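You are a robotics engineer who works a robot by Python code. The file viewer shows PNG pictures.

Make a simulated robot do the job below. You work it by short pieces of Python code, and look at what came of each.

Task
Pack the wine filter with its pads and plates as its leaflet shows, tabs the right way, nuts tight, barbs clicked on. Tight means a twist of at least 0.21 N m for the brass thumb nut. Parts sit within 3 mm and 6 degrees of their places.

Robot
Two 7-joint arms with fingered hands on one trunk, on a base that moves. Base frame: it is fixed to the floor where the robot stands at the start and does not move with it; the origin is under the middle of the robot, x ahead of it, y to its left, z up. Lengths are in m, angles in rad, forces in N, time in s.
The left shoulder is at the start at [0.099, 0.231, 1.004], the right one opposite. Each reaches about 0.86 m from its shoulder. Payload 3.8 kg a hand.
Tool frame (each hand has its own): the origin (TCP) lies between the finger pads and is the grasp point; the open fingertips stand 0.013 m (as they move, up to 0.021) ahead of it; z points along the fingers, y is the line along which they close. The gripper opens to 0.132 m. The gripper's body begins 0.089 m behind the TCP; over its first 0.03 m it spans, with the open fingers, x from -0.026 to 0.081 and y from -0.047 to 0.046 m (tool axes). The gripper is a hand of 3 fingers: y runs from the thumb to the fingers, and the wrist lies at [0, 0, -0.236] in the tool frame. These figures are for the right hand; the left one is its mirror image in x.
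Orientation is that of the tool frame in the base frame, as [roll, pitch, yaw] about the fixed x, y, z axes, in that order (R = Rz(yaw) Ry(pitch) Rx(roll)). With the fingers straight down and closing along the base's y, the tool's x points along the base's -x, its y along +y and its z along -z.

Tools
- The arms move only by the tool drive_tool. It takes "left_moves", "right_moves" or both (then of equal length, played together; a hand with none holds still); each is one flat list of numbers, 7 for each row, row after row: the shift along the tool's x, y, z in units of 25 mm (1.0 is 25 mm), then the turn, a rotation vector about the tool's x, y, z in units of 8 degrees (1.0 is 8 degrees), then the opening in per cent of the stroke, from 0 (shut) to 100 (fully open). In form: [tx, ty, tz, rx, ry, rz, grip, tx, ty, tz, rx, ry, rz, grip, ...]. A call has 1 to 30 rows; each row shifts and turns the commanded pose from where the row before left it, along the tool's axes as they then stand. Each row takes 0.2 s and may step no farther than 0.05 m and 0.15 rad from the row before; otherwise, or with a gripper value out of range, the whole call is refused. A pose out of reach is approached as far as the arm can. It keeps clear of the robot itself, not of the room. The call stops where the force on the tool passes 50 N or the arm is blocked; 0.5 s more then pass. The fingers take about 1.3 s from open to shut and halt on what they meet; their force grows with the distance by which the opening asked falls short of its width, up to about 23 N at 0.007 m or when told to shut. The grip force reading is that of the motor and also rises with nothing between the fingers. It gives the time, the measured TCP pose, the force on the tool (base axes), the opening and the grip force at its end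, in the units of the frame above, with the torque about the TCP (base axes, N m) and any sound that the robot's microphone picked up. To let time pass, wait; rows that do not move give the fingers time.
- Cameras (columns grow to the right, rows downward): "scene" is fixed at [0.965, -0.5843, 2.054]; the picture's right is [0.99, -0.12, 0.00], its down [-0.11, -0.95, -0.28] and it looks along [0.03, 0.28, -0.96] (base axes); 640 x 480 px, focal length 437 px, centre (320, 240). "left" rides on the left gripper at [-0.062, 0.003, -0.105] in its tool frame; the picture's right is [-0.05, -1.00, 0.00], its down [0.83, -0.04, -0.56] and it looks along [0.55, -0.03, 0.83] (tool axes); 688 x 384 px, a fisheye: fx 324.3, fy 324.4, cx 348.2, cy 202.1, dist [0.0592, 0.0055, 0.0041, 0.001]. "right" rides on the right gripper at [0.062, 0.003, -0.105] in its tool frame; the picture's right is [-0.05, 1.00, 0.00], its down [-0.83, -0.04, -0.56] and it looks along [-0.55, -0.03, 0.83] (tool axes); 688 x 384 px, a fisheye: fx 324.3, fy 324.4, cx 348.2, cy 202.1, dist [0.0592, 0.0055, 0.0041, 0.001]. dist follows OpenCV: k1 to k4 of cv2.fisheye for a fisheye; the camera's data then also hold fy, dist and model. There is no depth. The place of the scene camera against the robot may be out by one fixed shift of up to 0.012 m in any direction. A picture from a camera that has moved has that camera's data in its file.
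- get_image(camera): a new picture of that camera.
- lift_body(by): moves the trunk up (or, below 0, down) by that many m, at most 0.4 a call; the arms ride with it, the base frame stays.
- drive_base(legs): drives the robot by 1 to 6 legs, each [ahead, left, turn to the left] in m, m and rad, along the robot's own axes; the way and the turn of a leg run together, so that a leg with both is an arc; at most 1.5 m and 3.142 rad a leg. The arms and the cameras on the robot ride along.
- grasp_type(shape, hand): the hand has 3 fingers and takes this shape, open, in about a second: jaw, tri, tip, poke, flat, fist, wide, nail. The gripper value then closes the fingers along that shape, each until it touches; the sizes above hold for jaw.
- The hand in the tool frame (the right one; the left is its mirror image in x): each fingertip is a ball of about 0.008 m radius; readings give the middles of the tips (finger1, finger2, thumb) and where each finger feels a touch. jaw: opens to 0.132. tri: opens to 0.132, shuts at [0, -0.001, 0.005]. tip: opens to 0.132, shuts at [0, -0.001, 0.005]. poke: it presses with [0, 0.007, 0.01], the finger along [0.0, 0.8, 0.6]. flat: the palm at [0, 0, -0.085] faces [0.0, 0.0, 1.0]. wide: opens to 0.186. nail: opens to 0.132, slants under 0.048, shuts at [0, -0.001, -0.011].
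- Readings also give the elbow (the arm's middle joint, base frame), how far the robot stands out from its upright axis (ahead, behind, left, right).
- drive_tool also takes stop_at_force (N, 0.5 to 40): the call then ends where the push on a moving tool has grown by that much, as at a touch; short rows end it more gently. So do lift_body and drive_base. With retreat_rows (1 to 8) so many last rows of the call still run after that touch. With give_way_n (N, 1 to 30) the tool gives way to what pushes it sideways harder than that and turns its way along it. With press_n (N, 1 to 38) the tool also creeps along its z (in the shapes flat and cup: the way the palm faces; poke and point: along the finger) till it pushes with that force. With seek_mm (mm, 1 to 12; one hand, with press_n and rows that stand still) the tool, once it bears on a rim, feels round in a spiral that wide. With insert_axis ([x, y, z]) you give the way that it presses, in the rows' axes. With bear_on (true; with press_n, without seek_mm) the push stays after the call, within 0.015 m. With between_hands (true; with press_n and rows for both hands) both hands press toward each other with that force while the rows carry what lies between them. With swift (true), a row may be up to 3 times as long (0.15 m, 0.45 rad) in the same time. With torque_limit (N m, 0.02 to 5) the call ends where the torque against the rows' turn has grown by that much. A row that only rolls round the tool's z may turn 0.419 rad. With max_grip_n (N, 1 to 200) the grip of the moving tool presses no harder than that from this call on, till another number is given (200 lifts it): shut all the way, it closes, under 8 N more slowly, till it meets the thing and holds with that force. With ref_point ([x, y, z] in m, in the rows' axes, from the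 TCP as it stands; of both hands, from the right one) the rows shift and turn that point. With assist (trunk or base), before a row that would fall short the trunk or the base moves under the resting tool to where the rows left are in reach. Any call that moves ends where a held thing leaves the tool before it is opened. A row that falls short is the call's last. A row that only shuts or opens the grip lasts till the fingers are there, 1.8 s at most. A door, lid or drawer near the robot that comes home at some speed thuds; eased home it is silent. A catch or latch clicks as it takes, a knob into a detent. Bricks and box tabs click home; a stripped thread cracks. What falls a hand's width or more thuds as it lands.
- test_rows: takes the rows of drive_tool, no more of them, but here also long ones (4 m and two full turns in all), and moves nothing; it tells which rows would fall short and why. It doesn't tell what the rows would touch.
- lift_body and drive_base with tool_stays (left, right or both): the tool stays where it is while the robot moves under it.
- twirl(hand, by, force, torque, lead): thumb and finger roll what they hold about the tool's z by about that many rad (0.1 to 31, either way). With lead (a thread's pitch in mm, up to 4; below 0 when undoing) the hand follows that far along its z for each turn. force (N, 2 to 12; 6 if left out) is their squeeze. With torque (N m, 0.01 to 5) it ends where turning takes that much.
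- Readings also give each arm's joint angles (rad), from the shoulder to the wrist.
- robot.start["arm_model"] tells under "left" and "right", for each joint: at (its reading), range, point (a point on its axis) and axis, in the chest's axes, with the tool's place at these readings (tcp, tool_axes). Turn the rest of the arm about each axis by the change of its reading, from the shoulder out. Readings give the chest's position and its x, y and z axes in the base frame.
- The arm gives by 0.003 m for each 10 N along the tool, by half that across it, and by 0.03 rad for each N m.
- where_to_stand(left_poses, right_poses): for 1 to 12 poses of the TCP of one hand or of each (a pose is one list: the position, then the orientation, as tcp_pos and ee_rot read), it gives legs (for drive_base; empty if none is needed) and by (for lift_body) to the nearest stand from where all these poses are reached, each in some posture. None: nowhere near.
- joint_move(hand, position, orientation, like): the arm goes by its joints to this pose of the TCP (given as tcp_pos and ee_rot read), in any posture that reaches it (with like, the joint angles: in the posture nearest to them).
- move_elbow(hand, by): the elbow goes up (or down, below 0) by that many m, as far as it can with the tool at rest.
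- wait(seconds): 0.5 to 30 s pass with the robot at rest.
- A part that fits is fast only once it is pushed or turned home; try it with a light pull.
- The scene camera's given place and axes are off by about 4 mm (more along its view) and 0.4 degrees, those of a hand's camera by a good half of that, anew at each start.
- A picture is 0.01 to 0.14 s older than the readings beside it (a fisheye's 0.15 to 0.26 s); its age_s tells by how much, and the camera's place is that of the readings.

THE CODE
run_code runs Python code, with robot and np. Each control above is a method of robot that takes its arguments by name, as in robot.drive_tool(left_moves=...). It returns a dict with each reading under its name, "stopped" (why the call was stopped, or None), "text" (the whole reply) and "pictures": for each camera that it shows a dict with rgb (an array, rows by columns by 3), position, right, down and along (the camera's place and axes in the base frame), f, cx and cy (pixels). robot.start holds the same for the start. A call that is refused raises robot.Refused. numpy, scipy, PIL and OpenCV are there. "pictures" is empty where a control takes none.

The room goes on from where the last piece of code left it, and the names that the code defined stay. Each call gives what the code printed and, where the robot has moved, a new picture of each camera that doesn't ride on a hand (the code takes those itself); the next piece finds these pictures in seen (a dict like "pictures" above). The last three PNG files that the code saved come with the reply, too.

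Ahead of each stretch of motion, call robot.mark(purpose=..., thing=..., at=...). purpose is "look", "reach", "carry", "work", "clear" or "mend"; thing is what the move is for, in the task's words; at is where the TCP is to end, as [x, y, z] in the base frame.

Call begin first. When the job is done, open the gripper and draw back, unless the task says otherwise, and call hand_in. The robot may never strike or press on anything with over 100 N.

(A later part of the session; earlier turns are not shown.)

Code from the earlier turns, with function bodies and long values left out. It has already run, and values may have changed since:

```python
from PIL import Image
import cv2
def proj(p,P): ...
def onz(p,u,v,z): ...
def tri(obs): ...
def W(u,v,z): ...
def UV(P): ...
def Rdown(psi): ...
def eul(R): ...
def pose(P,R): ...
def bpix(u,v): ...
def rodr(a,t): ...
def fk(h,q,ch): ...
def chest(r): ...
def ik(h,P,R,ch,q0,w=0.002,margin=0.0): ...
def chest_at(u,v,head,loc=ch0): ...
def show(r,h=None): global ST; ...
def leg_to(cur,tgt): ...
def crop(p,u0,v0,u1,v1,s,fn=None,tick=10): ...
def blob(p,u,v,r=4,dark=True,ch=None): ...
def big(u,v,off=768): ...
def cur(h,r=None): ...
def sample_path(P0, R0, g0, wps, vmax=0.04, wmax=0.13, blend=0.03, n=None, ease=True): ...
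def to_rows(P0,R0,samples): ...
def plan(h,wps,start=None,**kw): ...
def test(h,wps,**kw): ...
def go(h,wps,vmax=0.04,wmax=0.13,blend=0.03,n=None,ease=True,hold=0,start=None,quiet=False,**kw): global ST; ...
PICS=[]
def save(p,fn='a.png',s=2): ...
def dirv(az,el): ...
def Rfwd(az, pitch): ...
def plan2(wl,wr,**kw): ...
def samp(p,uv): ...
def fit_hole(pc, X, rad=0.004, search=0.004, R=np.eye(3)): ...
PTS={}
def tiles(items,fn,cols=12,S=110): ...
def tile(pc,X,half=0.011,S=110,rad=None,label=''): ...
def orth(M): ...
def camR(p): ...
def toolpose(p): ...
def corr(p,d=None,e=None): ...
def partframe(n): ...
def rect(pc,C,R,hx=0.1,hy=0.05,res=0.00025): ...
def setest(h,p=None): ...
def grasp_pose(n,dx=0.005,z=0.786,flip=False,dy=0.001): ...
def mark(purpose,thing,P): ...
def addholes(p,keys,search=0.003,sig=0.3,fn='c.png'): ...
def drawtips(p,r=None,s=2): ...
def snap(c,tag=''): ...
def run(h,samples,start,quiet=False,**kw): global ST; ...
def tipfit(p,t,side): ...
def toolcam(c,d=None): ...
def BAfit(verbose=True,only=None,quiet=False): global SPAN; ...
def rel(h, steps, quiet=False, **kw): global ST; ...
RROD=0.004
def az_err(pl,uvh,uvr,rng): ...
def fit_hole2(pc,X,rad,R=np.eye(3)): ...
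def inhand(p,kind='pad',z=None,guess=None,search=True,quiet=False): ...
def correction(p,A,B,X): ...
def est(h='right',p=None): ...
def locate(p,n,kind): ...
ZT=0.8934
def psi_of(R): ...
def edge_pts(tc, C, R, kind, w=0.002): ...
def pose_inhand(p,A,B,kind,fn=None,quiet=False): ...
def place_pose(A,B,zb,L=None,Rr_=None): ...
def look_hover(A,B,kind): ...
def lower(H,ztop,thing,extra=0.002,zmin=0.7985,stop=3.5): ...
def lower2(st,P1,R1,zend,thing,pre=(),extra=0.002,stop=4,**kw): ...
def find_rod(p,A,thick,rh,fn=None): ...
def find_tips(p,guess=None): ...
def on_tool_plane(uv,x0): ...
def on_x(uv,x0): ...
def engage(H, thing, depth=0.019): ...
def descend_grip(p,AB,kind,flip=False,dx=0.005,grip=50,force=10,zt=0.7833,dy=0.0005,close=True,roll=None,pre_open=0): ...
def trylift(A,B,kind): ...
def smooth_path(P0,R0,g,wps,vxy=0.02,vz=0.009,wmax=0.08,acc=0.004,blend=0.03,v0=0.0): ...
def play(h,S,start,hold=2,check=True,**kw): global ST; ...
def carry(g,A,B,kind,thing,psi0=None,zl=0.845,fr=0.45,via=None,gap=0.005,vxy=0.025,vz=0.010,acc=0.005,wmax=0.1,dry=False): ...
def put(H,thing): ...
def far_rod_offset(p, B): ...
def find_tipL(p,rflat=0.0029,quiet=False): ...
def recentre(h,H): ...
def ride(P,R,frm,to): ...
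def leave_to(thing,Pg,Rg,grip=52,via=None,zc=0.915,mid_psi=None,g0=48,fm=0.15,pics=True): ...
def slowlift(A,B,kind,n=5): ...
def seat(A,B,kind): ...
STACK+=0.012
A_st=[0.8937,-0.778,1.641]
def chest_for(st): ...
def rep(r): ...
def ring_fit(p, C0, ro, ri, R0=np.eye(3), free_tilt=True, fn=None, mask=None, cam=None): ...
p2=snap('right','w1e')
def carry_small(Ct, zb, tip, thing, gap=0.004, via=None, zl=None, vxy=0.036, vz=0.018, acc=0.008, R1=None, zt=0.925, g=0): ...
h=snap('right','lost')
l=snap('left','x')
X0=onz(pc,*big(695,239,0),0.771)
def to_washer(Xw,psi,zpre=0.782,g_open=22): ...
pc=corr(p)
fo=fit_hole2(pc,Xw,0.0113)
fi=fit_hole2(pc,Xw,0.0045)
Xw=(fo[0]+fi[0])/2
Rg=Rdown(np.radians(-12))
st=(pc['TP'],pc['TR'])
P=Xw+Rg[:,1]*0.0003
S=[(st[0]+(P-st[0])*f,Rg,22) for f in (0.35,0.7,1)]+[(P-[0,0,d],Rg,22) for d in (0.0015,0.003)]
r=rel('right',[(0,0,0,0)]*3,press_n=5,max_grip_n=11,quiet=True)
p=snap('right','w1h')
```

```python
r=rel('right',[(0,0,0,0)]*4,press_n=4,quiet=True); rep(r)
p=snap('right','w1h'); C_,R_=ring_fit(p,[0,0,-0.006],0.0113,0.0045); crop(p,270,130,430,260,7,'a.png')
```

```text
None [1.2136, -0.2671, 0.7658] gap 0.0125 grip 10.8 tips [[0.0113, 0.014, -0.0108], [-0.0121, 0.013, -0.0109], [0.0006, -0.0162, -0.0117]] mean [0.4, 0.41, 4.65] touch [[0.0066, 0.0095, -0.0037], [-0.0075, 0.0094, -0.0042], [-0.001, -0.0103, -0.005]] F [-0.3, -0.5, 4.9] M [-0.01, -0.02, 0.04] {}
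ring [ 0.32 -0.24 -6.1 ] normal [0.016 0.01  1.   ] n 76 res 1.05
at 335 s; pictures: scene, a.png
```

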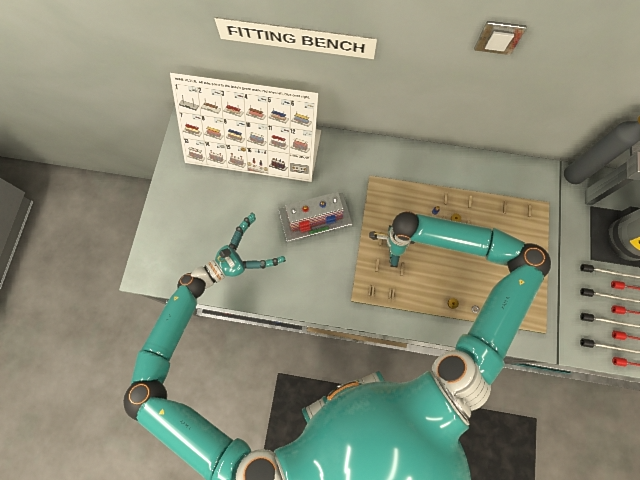

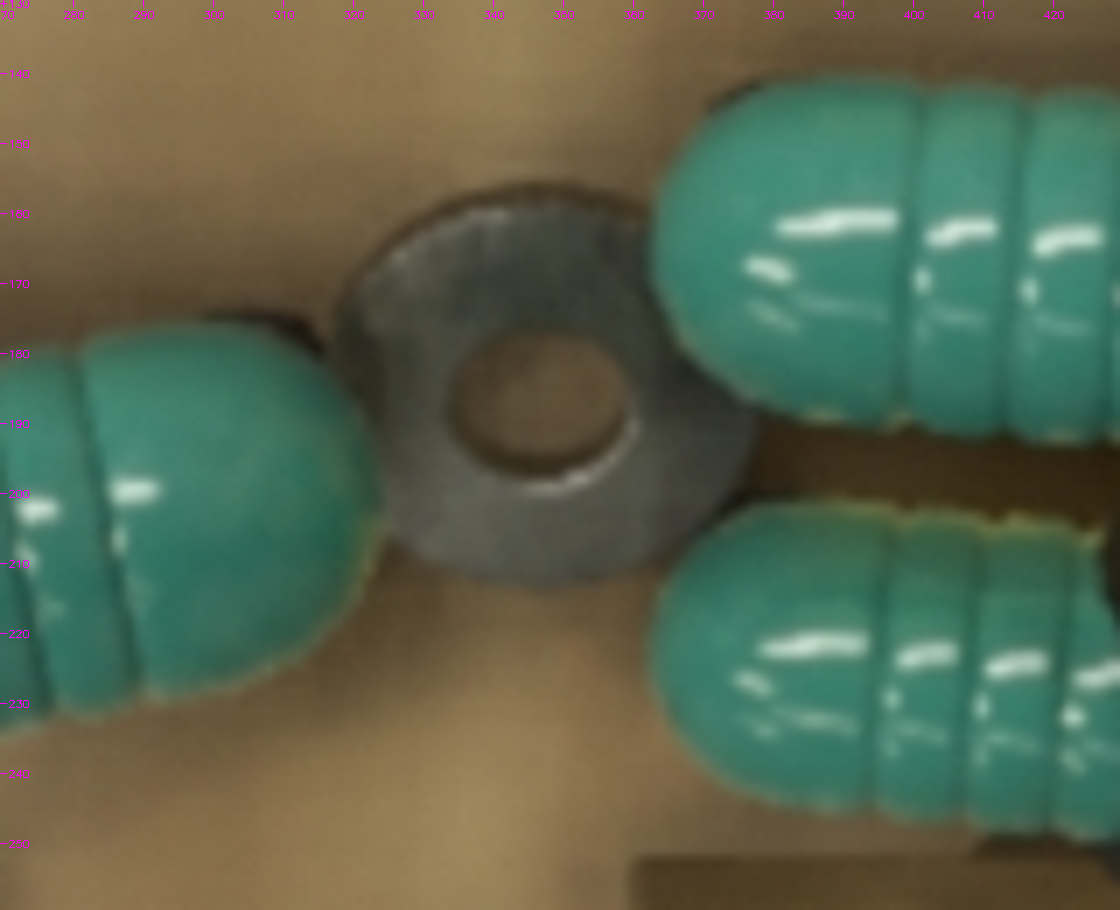

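```python
r=rel('right',[(0,0,0,0)]*3,press_n=3,max_grip_n=2.5,quiet=True); rep(r)
pa=snap('right','w1i'); ring_fit(pa,[0,0,-0.0055],0.0113,0.0045)
r=rel('right',[(0,0,-d,0) for d in (0.002,0.004,0.003,0,0)],quiet=True); rep(r)
pb=snap('right','w1j'); ring_fit(pb,[0,0,-0.005],0.0113,0.0045)
r=robot.wait(seconds=1.0); ST=r; rep(r)
pc_=snap('right','w1k'); ring_fit(pc_,[0,0,-0.005],0.0113,0.0045)
Image.fromarray(np.vstack([crop(q,290,150,410,220,7) for q in (pa,pb,pc_)])).save('a.png')
```

```text
None [1.2137, -0.267, 0.766] gap 0.0125 grip 3.0 tips [[0.0118, 0.0128, -0.0119], [-0.0121, 0.013, -0.0109], [-0.0002, -0.017, -0.0121]] mean [0.41, 0.08, 2.91] touch [[0.0081, 0.0075, -0.0044], [-0.0088, 0.0097, -0.0029], [-0.0009, -0.0105, -0.0052]] F [0.7, 0.1, 2.1] M [-0.04, 0.04, -0.01] {}
ring [ 0.36 -0.31 -6.01] normal [ 0.032 -0.005  0.999] n 76 res 1.03
None [1.213, -0.2677, 0.7732] gap 0.0119 grip 3.1 tips [[0.0118, 0.0128, -0.0119], [-0.0121, 0.0121, -0.0102], [-0.0002, -0.017, -0.0121]] mean [0.18, -0.33, 0.23] touch [[0.0065, 0.008, -0.0041], [-0.0065, 0.0067, -0.0044], [-0.001, -0.0111, -0.004]] F [-1.1, 0.5, 0.3] M [0.0, 0.03, -0.03] {}
ring [-0.05 -0.99 -4.96] normal [0.036 0.05  0.998] n 79 res 0.72
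None [1.213, -0.2677, 0.7731] gap 0.0119 grip 3.0 tips [[0.0118, 0.0128, -0.0119], [-0.0121, 0.0121, -0.0102], [-0.0002, -0.017, -0.0121]] mean [0.0, 0.15, -0.02] touch [[0.0057, 0.008, -0.0035], [-0.0071, 0.0073, -0.0044], [-0.0008, -0.011, -0.0037]] F [0.4, 1.0, -0.6] M [-0.05, -0.01, 0.04] {}
ring [-0.03 -1.   -4.96] normal [0.038 0.051 0.998] n 80 res 0.76
at 338 s; pictures: scene, a.png
```

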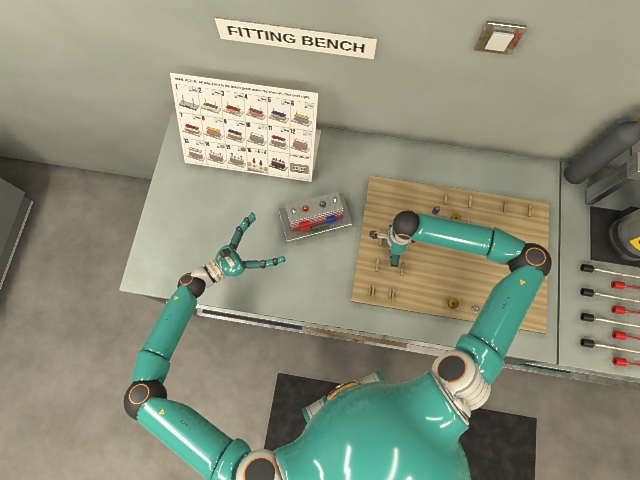

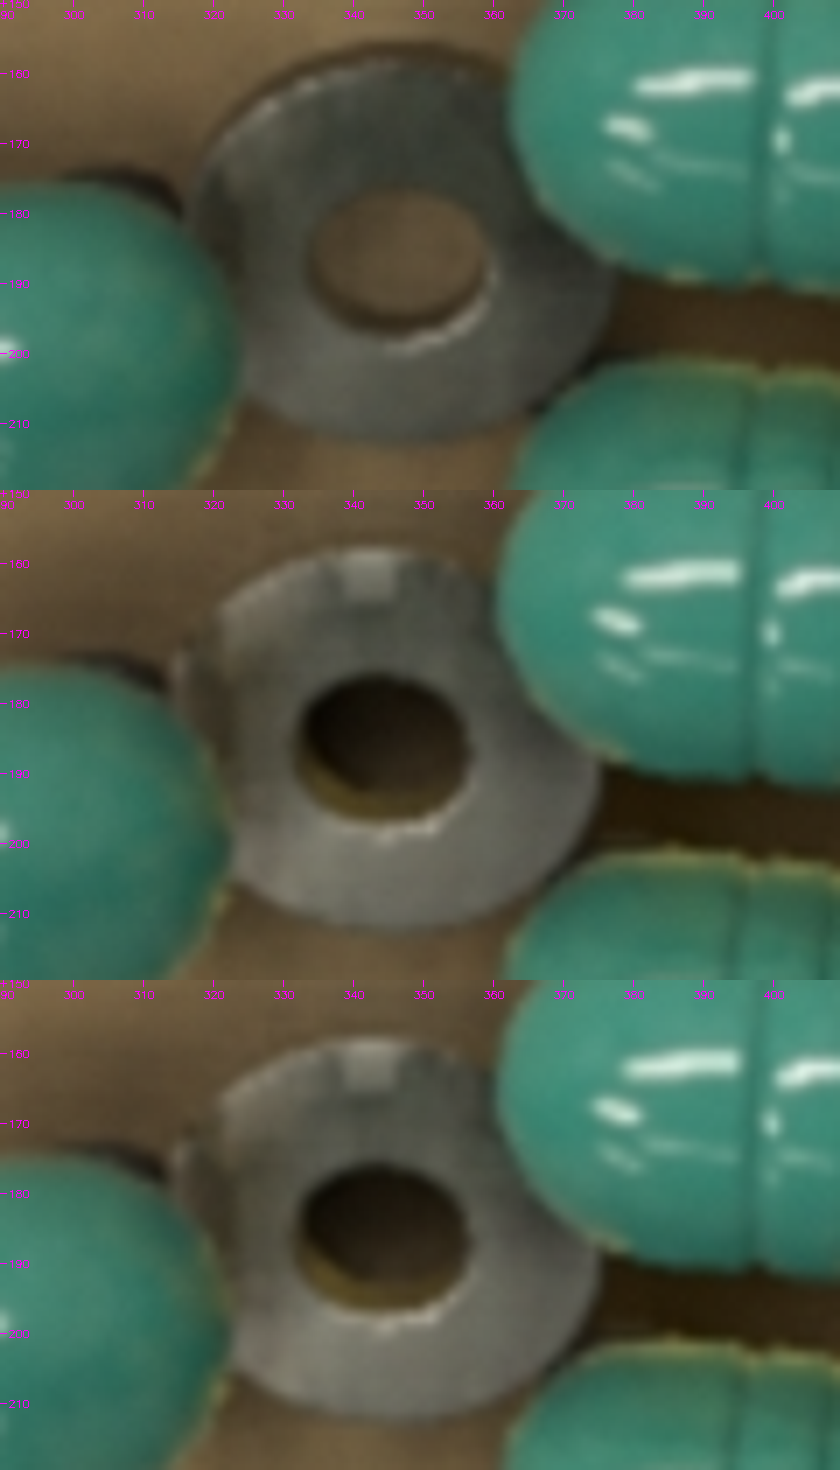

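```python
P0,R0=est(p=pc_)
mark('carry','washer',[PTS['tipR'][0],PTS['tipR'][1],0.895])
wps=[(P0+[0,0,0.018],R0,0),(np.array([1.170,-0.228,0.815]),Rdown(np.radians(-5)),0)]
S=smooth_path(P0,R0,0,wps,vxy=0.011,vz=0.006,acc=0.002,wmax=0.03,blend=0.012)
r=play('right',S,(P0,R0)); rep(r)
pd=snap('right','w1l'); ring_fit(pd,[0,0,-0.005],0.0113,0.0045)
Image.fromarray(np.vstack([crop(q,290,150,410,220,7) for q in (pc_,pd)])).save('a.png')
```

```text
14 rows None [1.1701, -0.229, 0.8162] 0.0118 2.3 [-0.26, -0.15, -0.29] [1.487, 1.34, -0.904, 1.826, 1.529, -1.607, 1.243]
None [1.1701, -0.229, 0.8162] gap 0.0118 grip 2.3 tips [[0.0118, 0.0128, -0.0119], [-0.012, 0.012, -0.0124], [-0.0002, -0.017, -0.0121]] mean [-0.26, -0.15, -0.29] touch [[0.0068, 0.0087, -0.0034], [-0.0066, 0.0067, -0.0038], [-0.0007, -0.0114, -0.004]] F [-0.3, -0.8, -1.3] M [-0.02, 0.01, -0.01] {}
ring [-0.15 -0.93 -4.54] normal [-0.015  0.075  0.997] n 78 res 0.73
at 341 s; pictures: scene, a.png
```

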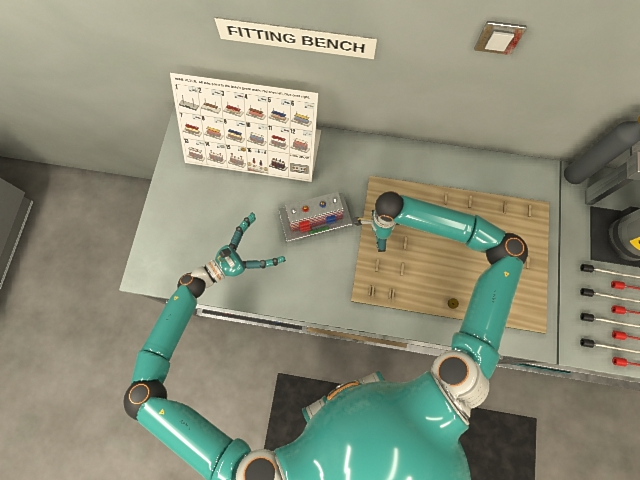

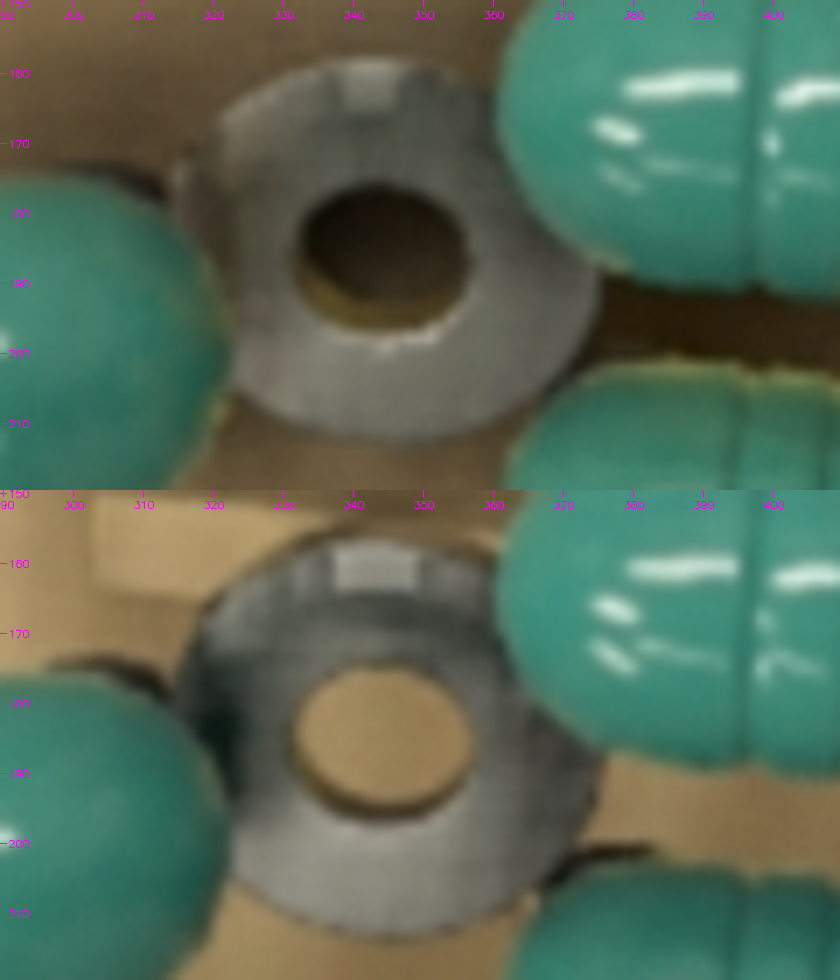

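```python
P0,R0=est(p=pd); R1=Rdown(np.radians(-5))
Cw=np.array([-0.0002,-0.0009,-0.0046]); tip=PTS['tipR']+[0.0002,0.0005,0]
Pp=tip-R1@np.r_[Cw[:2],-0.002]+[0,0,0.0045]
wps=[(np.array([1.112,-0.172,0.882]),R1,0),(np.array([1.075,-0.146,0.904]),R1,0),(Pp+[0.004,-0.003,0.003],R1,0),(Pp,R1,0)]
S=smooth_path(P0,R0,0,wps,vxy=0.011,vz=0.007,acc=0.002,wmax=0.03,blend=0.012)
r=play('right',S,(P0,R0),max_grip_n=2.0); rep(r)
h=snap('right','whover'); l=snap('left','whover'); Cw2,Rw2=ring_fit(h,Cw,0.0113,0.0045)
crop(h,280,110,420,240,7,'a.png'); crop(l,325,5,405,85,11,'b.png')
```

```text
24 rows None [1.0515, -0.1248, 0.8952] 0.0113 2.0 [0.12, 0.23, -0.2] [1.881, 0.881, -0.967, 1.096, 1.426, -1.806, 1.023]
None [1.0515, -0.1248, 0.8952] gap 0.0113 grip 2.0 tips [[0.0118, 0.0128, -0.0119], [-0.0121, 0.0122, -0.0108], [-0.0002, -0.017, -0.0121]] mean [0.12, 0.23, -0.2] touch [[0.0072, 0.0081, -0.0034], [-0.0076, 0.0075, -0.0035], [-0.0005, -0.0109, -0.0043]] F [0.4, -0.5, 0.2] M [0.01, -0.01, 0.0] {}
ring [-0.81 -0.85 -3.75] normal [0.02 0.02 1.  ] n 76 res 1.07
at 345 s; pictures: scene, a.png, b.png
```

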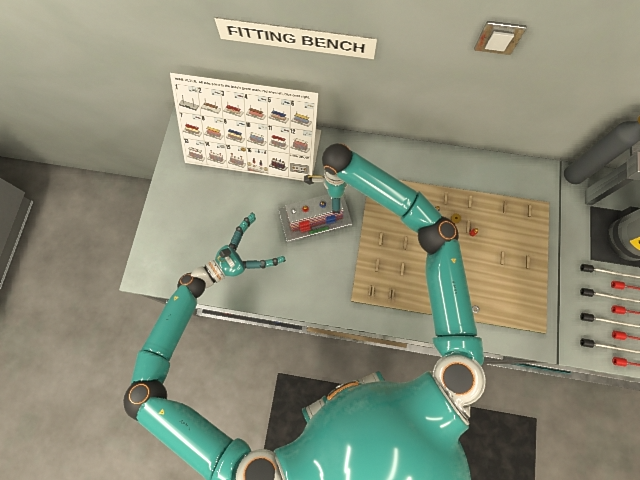

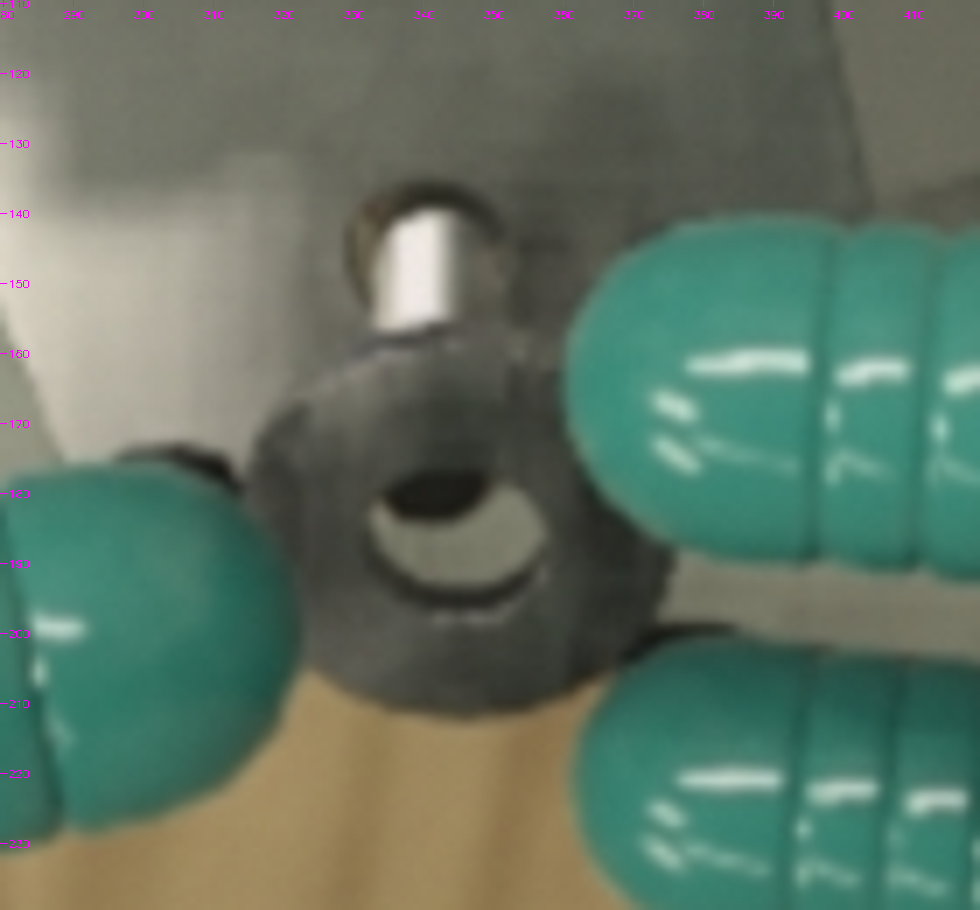

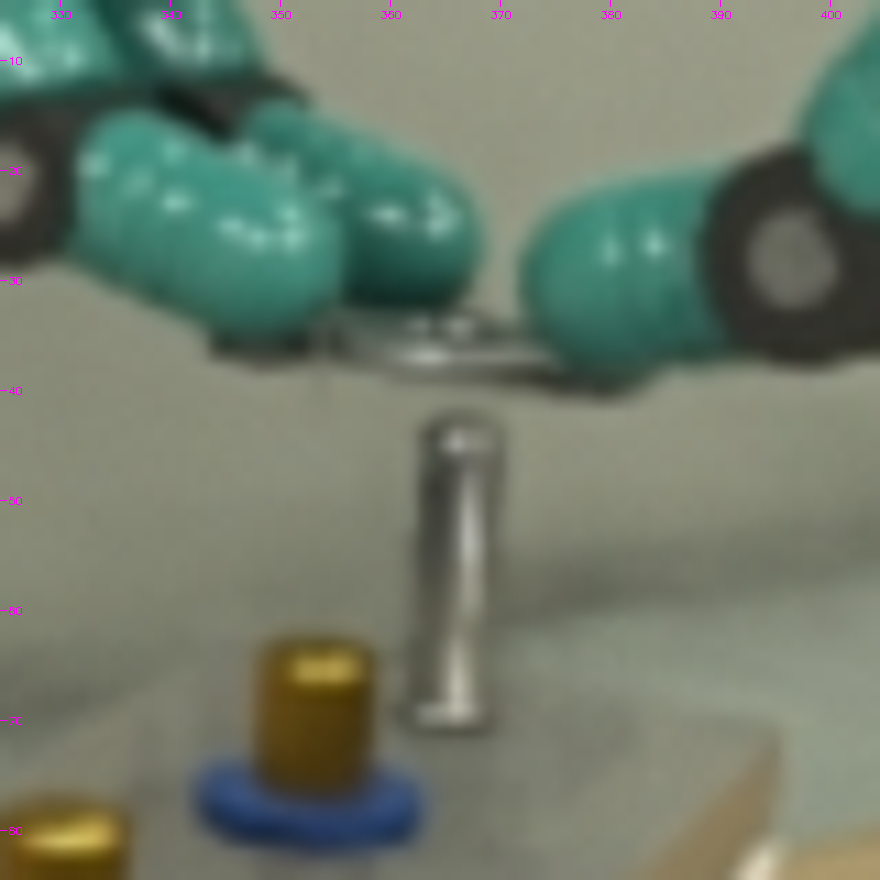

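```python
def tip_through(h,Cw,tip,ri=0.0045,thick=0.0022,fn='a.png',win=0.004):
    # fit the rod tip's far outline seen through the held ring's hole; returns tip in world
    pc=corr(h); TP,TR=pc['TP'],pc['TR']; c=pc['position']; Aw=TP+TR@Cw
    ang=np.linspace(0,2*np.pi,60,endpoint=False); D=np.stack([np.cos(ang),np.sin(ang),0*ang],1)
    aw=(tip-c)[:2]; aw/=np.linalg.norm(aw); away=(D[:,:2]@aw)>0.1
    def vis(X,m):
        ok=np.ones(X.shape[:-1],bool)
        for z in (Aw[2],Aw[2]-thick):
            Y=c+(X-c)*((z-c[2])/(X[...,2:3]-c[2])); ok&=np.linalg.norm(Y[...,:2]-Aw[:2],axis=-1)<ri-m
        return ok
    g=np.arange(-win,win,0.0001); GX,GY=np.meshgrid(g,g); C=np.stack([tip[0]+GX,tip[1]+GY,np.full_like(GX,ZT-0.0009)],-1).reshape(-1,3)
    Xi=C[:,None]+D*(RROD-0.0003); Xo=C[:,None]+D*(RROD+0.0003); v=vis(Xo,0.0003)&vis(Xi,0.0003)&away
    d=(samp(pc,proj(pc,Xo))-samp(pc,proj(pc,Xi))).sum(-1); sc=(np.clip(d,-30,200)*v).sum(1)/(v.sum(1)+10)
    X=C[sc.argmax()].copy()
    u,v_=proj(pc,Aw); u0,v0=int(u)-30,int(v_)-58; im=crop(h,u0,v0,u0+60,v0+80,12)
    for Q,col in ((X+D*RROD,(255,0,0)),(Aw+D*ri,(0,255,0)),(np.r_[X[:2],STACK]+D*0.0048,(0,255,255))):
        for q in proj(pc,Q): cv2.circle(im,(int((q[0]-u0+.5)*12),int((q[1]-v0+.5)*12)),1,col,-1)
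    Image.fromarray(im).save(fn); X[2]=ZT
    print('tip - expected',np.round((X-tip)*1000,2),'tip - hole (tool)',np.round(TR.T@(X-Aw)*1000,2),'score',round(sc.max(),1))
    return X,Aw,(TP,TR)
Cw3=np.array([-0.0003,-0.0008,-0.0046])
X,Aw,st=tip_through(h,Cw3,PTS['tipR'])
pl=corr(l); print('left cam: rod',proj(pl,X),'hole',proj(pl,Aw), 'rod obs (366.3,43.5)')
```

```text
tip - expected [0.5 0.5 0. ] tip - hole (tool) [ 0.46 -1.57  6.99] score 85.5
left cam: rod [367.6829  43.1038] hole [367.0653  35.7903] rod obs (366.3,43.5)
at 345 s; pictures: a.png
```

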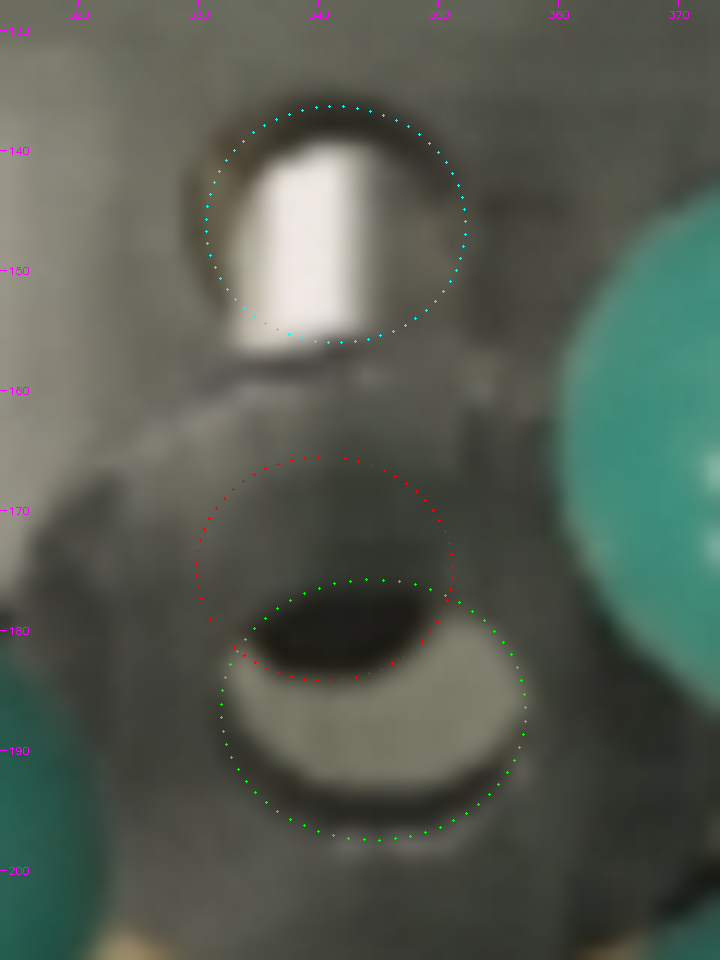

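```python
def slide_down(st,d,zend,g=0,first=0.009,stop=2.5,step=0.004):
    P1=st[0]+np.r_[d[:2],0]; z0=P1[2]
    zs=[z0-0.0003,z0-0.001]; 
    while zs[-1]>z0-first: zs.append(zs[-1]-0.0018)
    n=int(np.ceil((zs[-1]-zend-0.002)/step)); zs+=list(np.linspace(zs[-1],zend+0.002,n+1)[1:])+[zend+0.0005,zend,zend]
    r=run('right',[(np.r_[P1[:2],z],st[1],g) for z in zs],st,stop_at_force=stop,quiet=True); rep(r); return r
r=slide_down(st,X-Aw,0.8645)
h=snap('right','wdown'); l=snap('left','wdown')
crop(h,280,130,420,260,7,'a.png'); crop(l,325,25,405,105,11,'b.png')
```

```text
None [1.0499, -0.126, 0.8648] gap 0.011 grip 2.3 tips [[0.0118, 0.0128, -0.0119], [-0.0121, 0.0122, -0.0108], [-0.0002, -0.017, -0.0121]] mean None touch [[0.0069, 0.0074, -0.004], [-0.0077, 0.0069, -0.0055], [-0.0013, -0.011, -0.0037]] F [0.0, 0.7, 2.4] M [0.01, 0.01, 0.01] {}
at 349 s; pictures: scene, a.png, b.png
```

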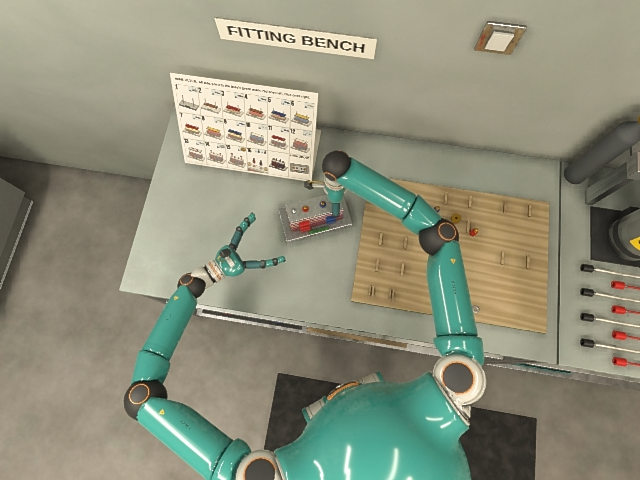

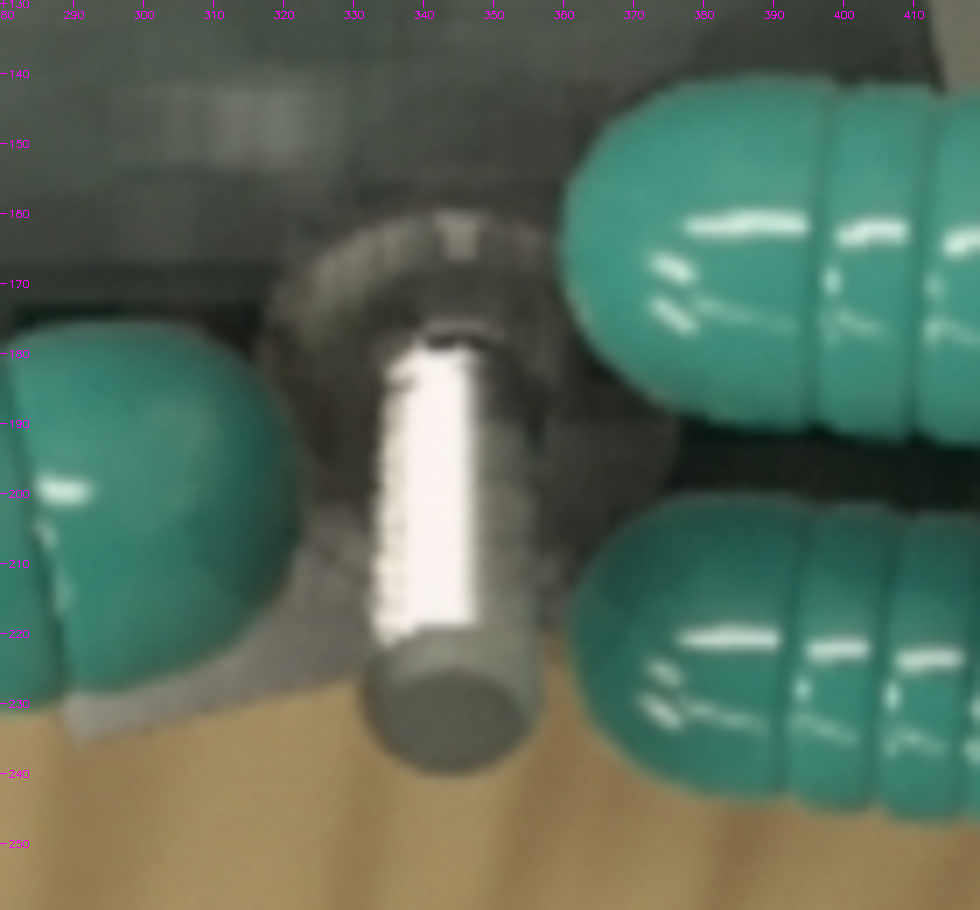

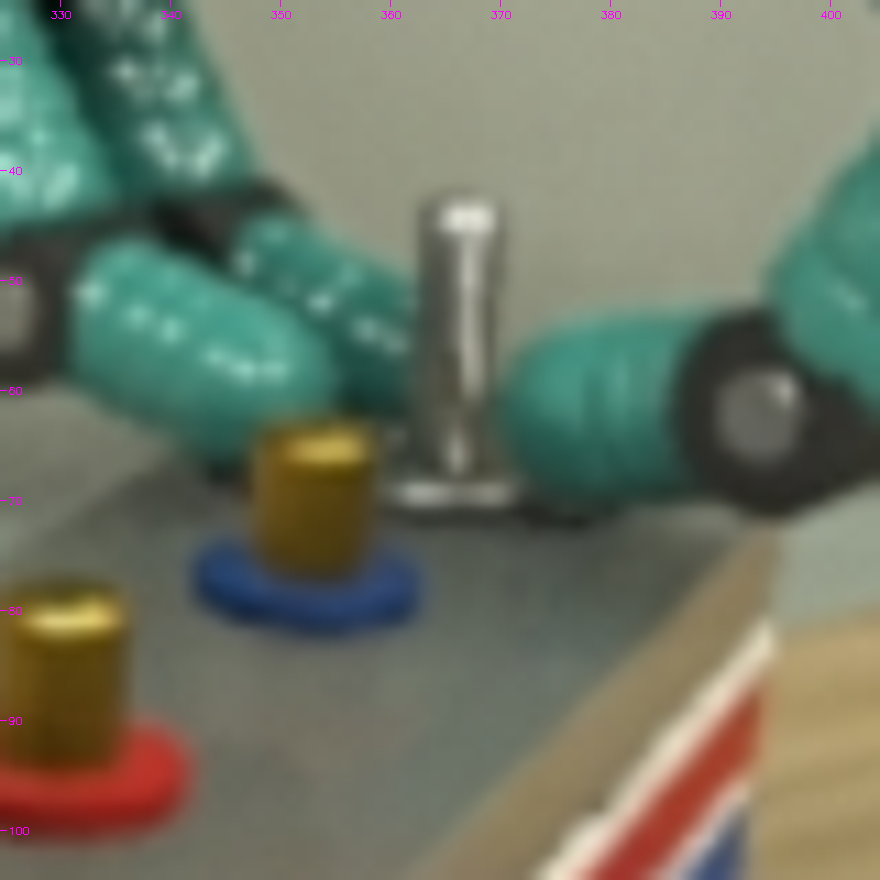

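```python
P0,R0=est(p=h); B_st=ST['robot x, y, heading']
Pw=np.r_[PTS['w2'][:2],0.805]; Rw_=Rdown(np.radians(-8))
Pb,Rb=ride(Pw,Rw_,A_st,B_st); print(Pb,np.degrees(psi_of(Rb)))
mark('clear','washer',[P0[0],P0[1],0.905])
r=rel('right',[(0,0,-0.0012,22)],quiet=True,max_grip_n=5)
M=P0+(Pb-P0)*0.2; M[2]=0.91
S=smooth_path(P0+[0,0,0.0012],R0,22,[(np.r_[P0[:2],0.915],R0,22),(M,R0,22),(Pb,Rb,22)],vxy=0.042,vz=0.03,wmax=0.13,acc=0.012,blend=0.018)
mark('reach','washer',np.r_[PTS['w2'][:2],0.766])
r=play('right',S,(P0+[0,0,0.0012],R0),hold=0)
if r is not None and not r['stopped']:
    leg=leg_to(r['robot x, y, heading'],A_st); print(leg)
    r=robot.drive_base(legs=[leg],tool_stays='left'); ST=r
    print(r['stopped'],r['robot x, y, heading'],r['left_tcp_pos'],r['left_joint angles']); rep(r)
    p=snap('right','w2pre'); save(p,'a.png'); l=snap('left','L'); crop(l,220,30,460,290,4,'b.png',tick=0)
```

```text
[ 1.5009 -0.3837  0.805 ] 6.667719555349076
19 rows None [1.5019, -0.3841, 0.8044] 0.0292 0.0 None [1.194, 2.405, -1.461, 2.094, 2.004, -0.82, 0.08]
[0.06132740132662933, 0.15971113667517242, -0.256]
None [0.892, -0.7766, 1.643] [0.8444, -0.2237, 0.8879] [1.274, 1.136, -1.026, 1.943, 0.265, 0.068, 2.513]
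None [1.4281, -0.4815, 0.8046] gap 0.0292 grip 0.1 tips [[0.0122, 0.0222, -0.0109], [-0.0116, 0.0234, -0.0107], [-0.0006, -0.0246, -0.0124]] mean None touch None F [0.7, 0.5, 0.9] M [0.02, 0.01, -0.02] {}
at 358 s; pictures: scene, a.png, b.png
```

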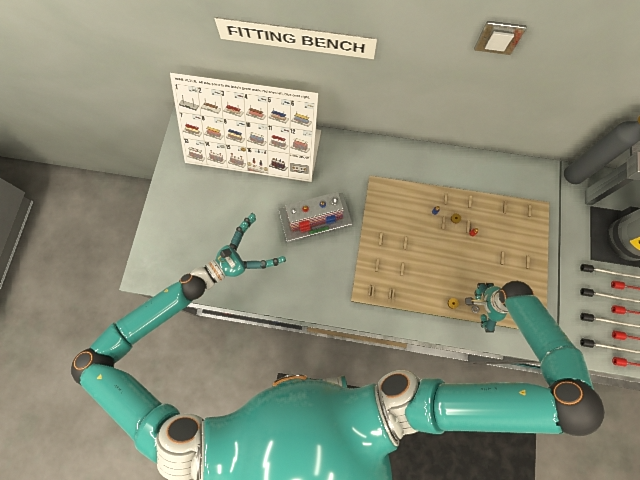

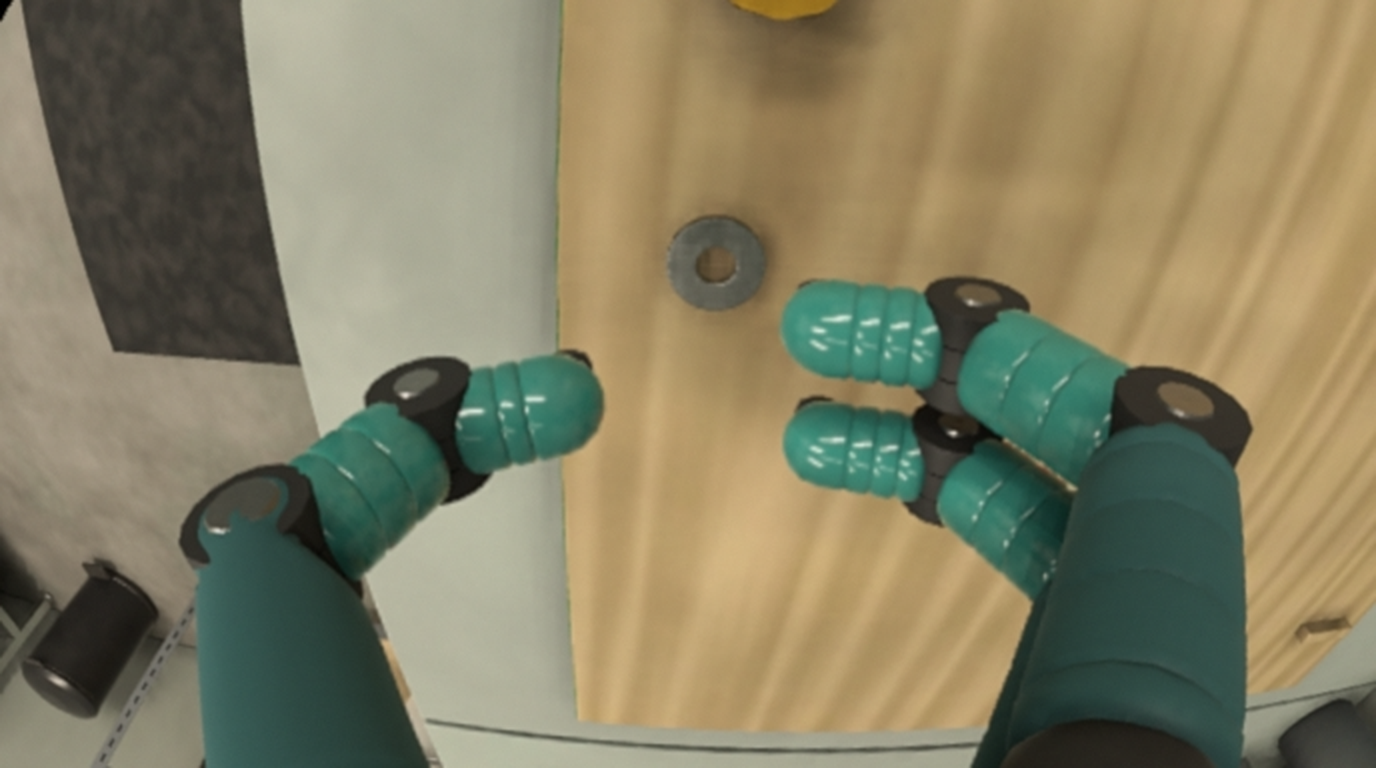

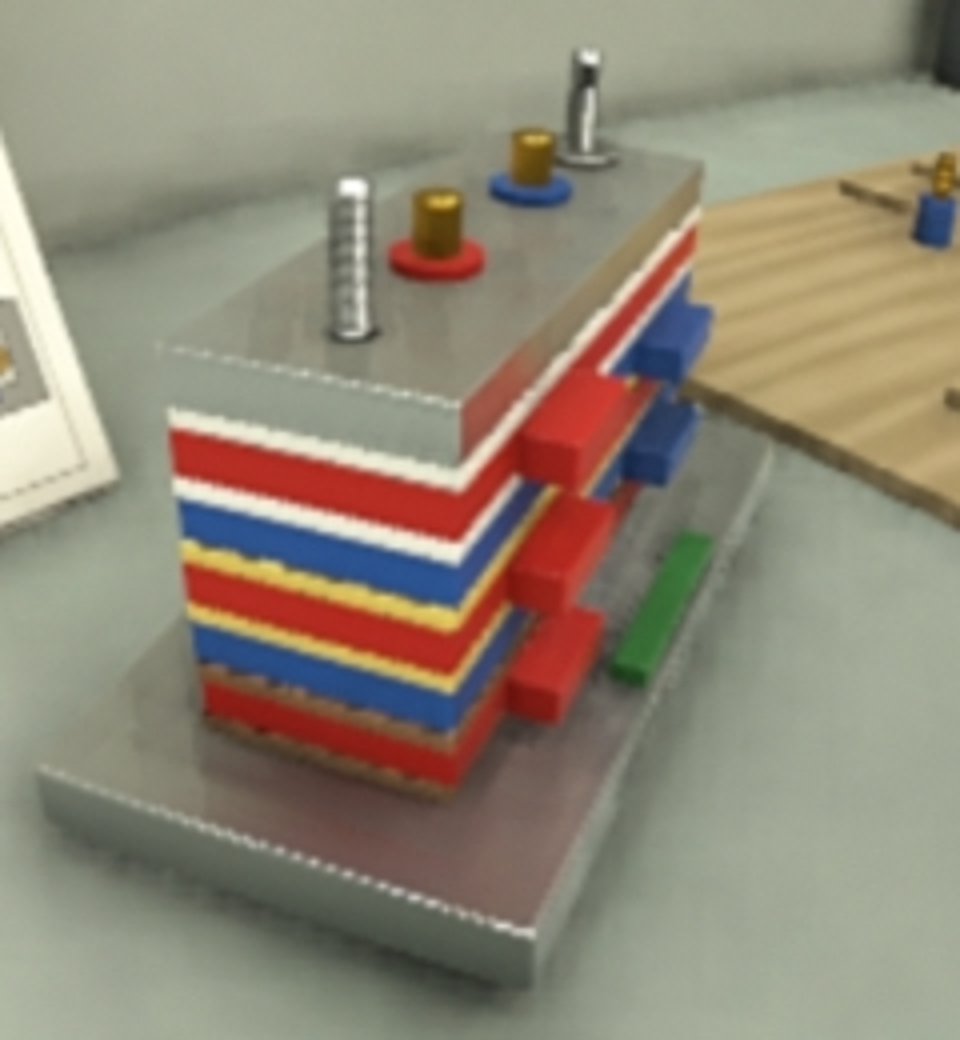

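```python
pc=corr(p); X0=onz(pc,*big(716,264,0),0.7715)
fo=fit_hole2(pc,X0,0.0113); fi=fit_hole2(pc,X0,0.0045); Xw=(fo[0]+fi[0])/2; print(Xw,fo[1],fi[1]); PTS['w2']=Xw
Rg=Rdown(np.radians(-8)); st=(pc['TP'],pc['TR']); P=Xw-Rg[:,1]*0.0003; P[2]=0.7695
S=[]
for f in np.linspace(0,1,8)[1:]:
    Q=st[0]+(P-st[0])*min(f*1.6,1); Q[2]=st[0][2]+(P[2]-st[0][2])*f; S.append((Q,Rg,22))
S+=[(P-[0,0,d],Rg,22) for d in (0.0015,0.003)]
r=run('right',S,st,stop_at_force=2.5,quiet=True); rep(r)
r=rel('right',[(0,0,0,22)]*3,press_n=3.5,quiet=True); rep(r)
p=snap('right','w2g'); C_,R_=ring_fit(p,[0,0,-0.0055],0.0113,0.0045,free_tilt=False)
if abs(C_[0])<0.002 and abs(C_[1])<0.003 and r.get('right_touch'):
    r=rel('right',[(0,0,0,0)]*4,press_n=4,max_grip_n=6,quiet=True); rep(r)
    r=rel('right',[(0,0,0,0)]*2,press_n=3,max_grip_n=2.2,quiet=True); rep(r)
    p=snap('right','w2h'); C_,R_=ring_fit(p,[0,0,-0.0055],0.0113,0.0045)
crop(p,270,130,430,260,7,'a.png')
```

```text
[ 1.4239 -0.4766  0.7715] 0.011598909881196075 0.0046608705787965
None [1.4232, -0.4771, 0.7657] gap 0.0292 grip 0.0 tips [[0.0122, 0.0222, -0.0109], [-0.0116, 0.0234, -0.0107], [-0.0006, -0.0246, -0.0124]] mean None touch [[0.0116, 0.0183, -0.0031], None, None] F [-0.6, -0.1, 2.0] M [0.03, 0.02, -0.02] {}
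None [1.4232, -0.4769, 0.7656] gap 0.0295 grip 0.1 tips [[0.0122, 0.0222, -0.0109], [-0.0116, 0.0234, -0.0107], [-0.0006, -0.0246, -0.0124]] mean [-0.19, 0.18, 2.74] touch [[0.0104, 0.0181, -0.0029], [-0.0114, 0.0176, -0.0036], [0.0004, -0.0239, -0.0026]] F [0.1, -0.6, 6.3] M [0.08, -0.03, 0.0] {}
ring [-0.45  0.24 -5.31] normal [-0.  0.  1.] n 97 res 1.0
None [1.4235, -0.4766, 0.7656] gap 0.013 grip 6.5 tips [[0.0123, 0.0131, -0.011], [-0.0117, 0.014, -0.0108], [-0.0001, -0.0179, -0.0117]] mean [0.0, 0.24, 4.42] touch [[0.0082, 0.0104, -0.0047], [-0.0093, 0.0087, -0.0038], [-0.001, -0.0109, -0.0056]] F [-0.9, 1.1, 3.4] M [0.03, 0.01, -0.01] {}
None [1.4233, -0.4771, 0.7658] gap 0.0124 grip 2.9 tips [[0.0123, 0.0131, -0.011], [-0.0117, 0.014, -0.0108], [-0.0001, -0.0179, -0.0117]] mean [0.1, 0.43, 3.83] touch [[0.0085, 0.0106, -0.0025], [-0.0088, 0.0094, -0.0042], [-0.0015, -0.0109, -0.0049]] F [1.4, 1.1, 3.2] M [0.01, 0.0, -0.03] {}
ring [-0.69 -0.28 -5.37] normal [-0.006 -0.023  1.   ] n 77 res 0.69
at 363 s; pictures: scene, a.png
```

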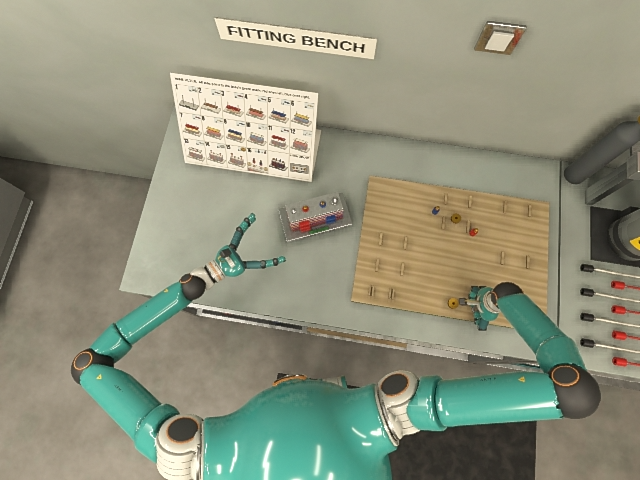

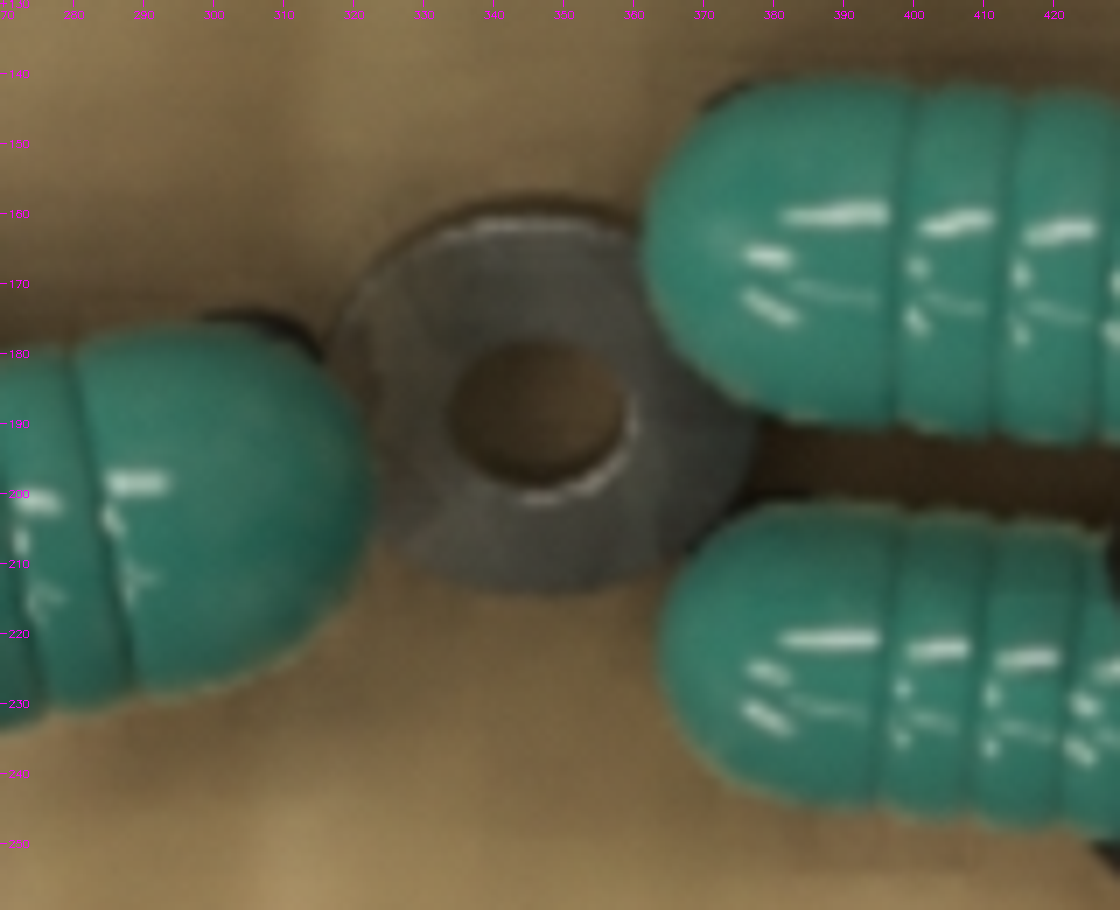

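```python
P0,R0=est(p=p); R1=Rdown(np.radians(0))
mark('carry','washer',[PTS['tipL'][0],PTS['tipL'][1],0.895])
wps=[(np.r_[P0[:2],0.801],R0,0),(np.array([1.20,-0.330,0.801]),Rdown(np.radians(-4)),0)]
S=smooth_path(P0,R0,0,wps,vxy=0.013,vz=0.006,acc=0.002,wmax=0.03,blend=0.014); print(len(S))
r=play('right',S,(P0,R0),max_grip_n=2.0,hold=2 if len(S)<=28 else 30-len(S)); rep(r)
pd=snap('right','w2l'); ring_fit(pd,[0,0,-0.0046],0.0113,0.0045)
Image.fromarray(np.vstack([crop(q,290,150,410,220,7) for q in (p,pd)])).save('a.png')
```

```text
31
31 rows None [1.1994, -0.3295, 0.8008] 0.0115 2.4 None [1.286, 1.663, -0.881, 2.129, 1.59, -1.396, 0.988]
None [1.1994, -0.3295, 0.8008] gap 0.0115 grip 2.4 tips [[0.0123, 0.0131, -0.011], [-0.0117, 0.014, -0.0108], [-0.0001, -0.0179, -0.0117]] mean None touch [[0.0075, 0.0075, -0.0031], [-0.008, 0.0072, -0.0027], [-0.0024, -0.0116, -0.0029]] F [0.3, -0.1, 0.7] M [-0.03, 0.02, 0.0] {}
ring [-1.16 -0.93 -3.79] normal [-0.054  0.015  0.998] n 78 res 0.75
at 370 s; pictures: scene, a.png
```

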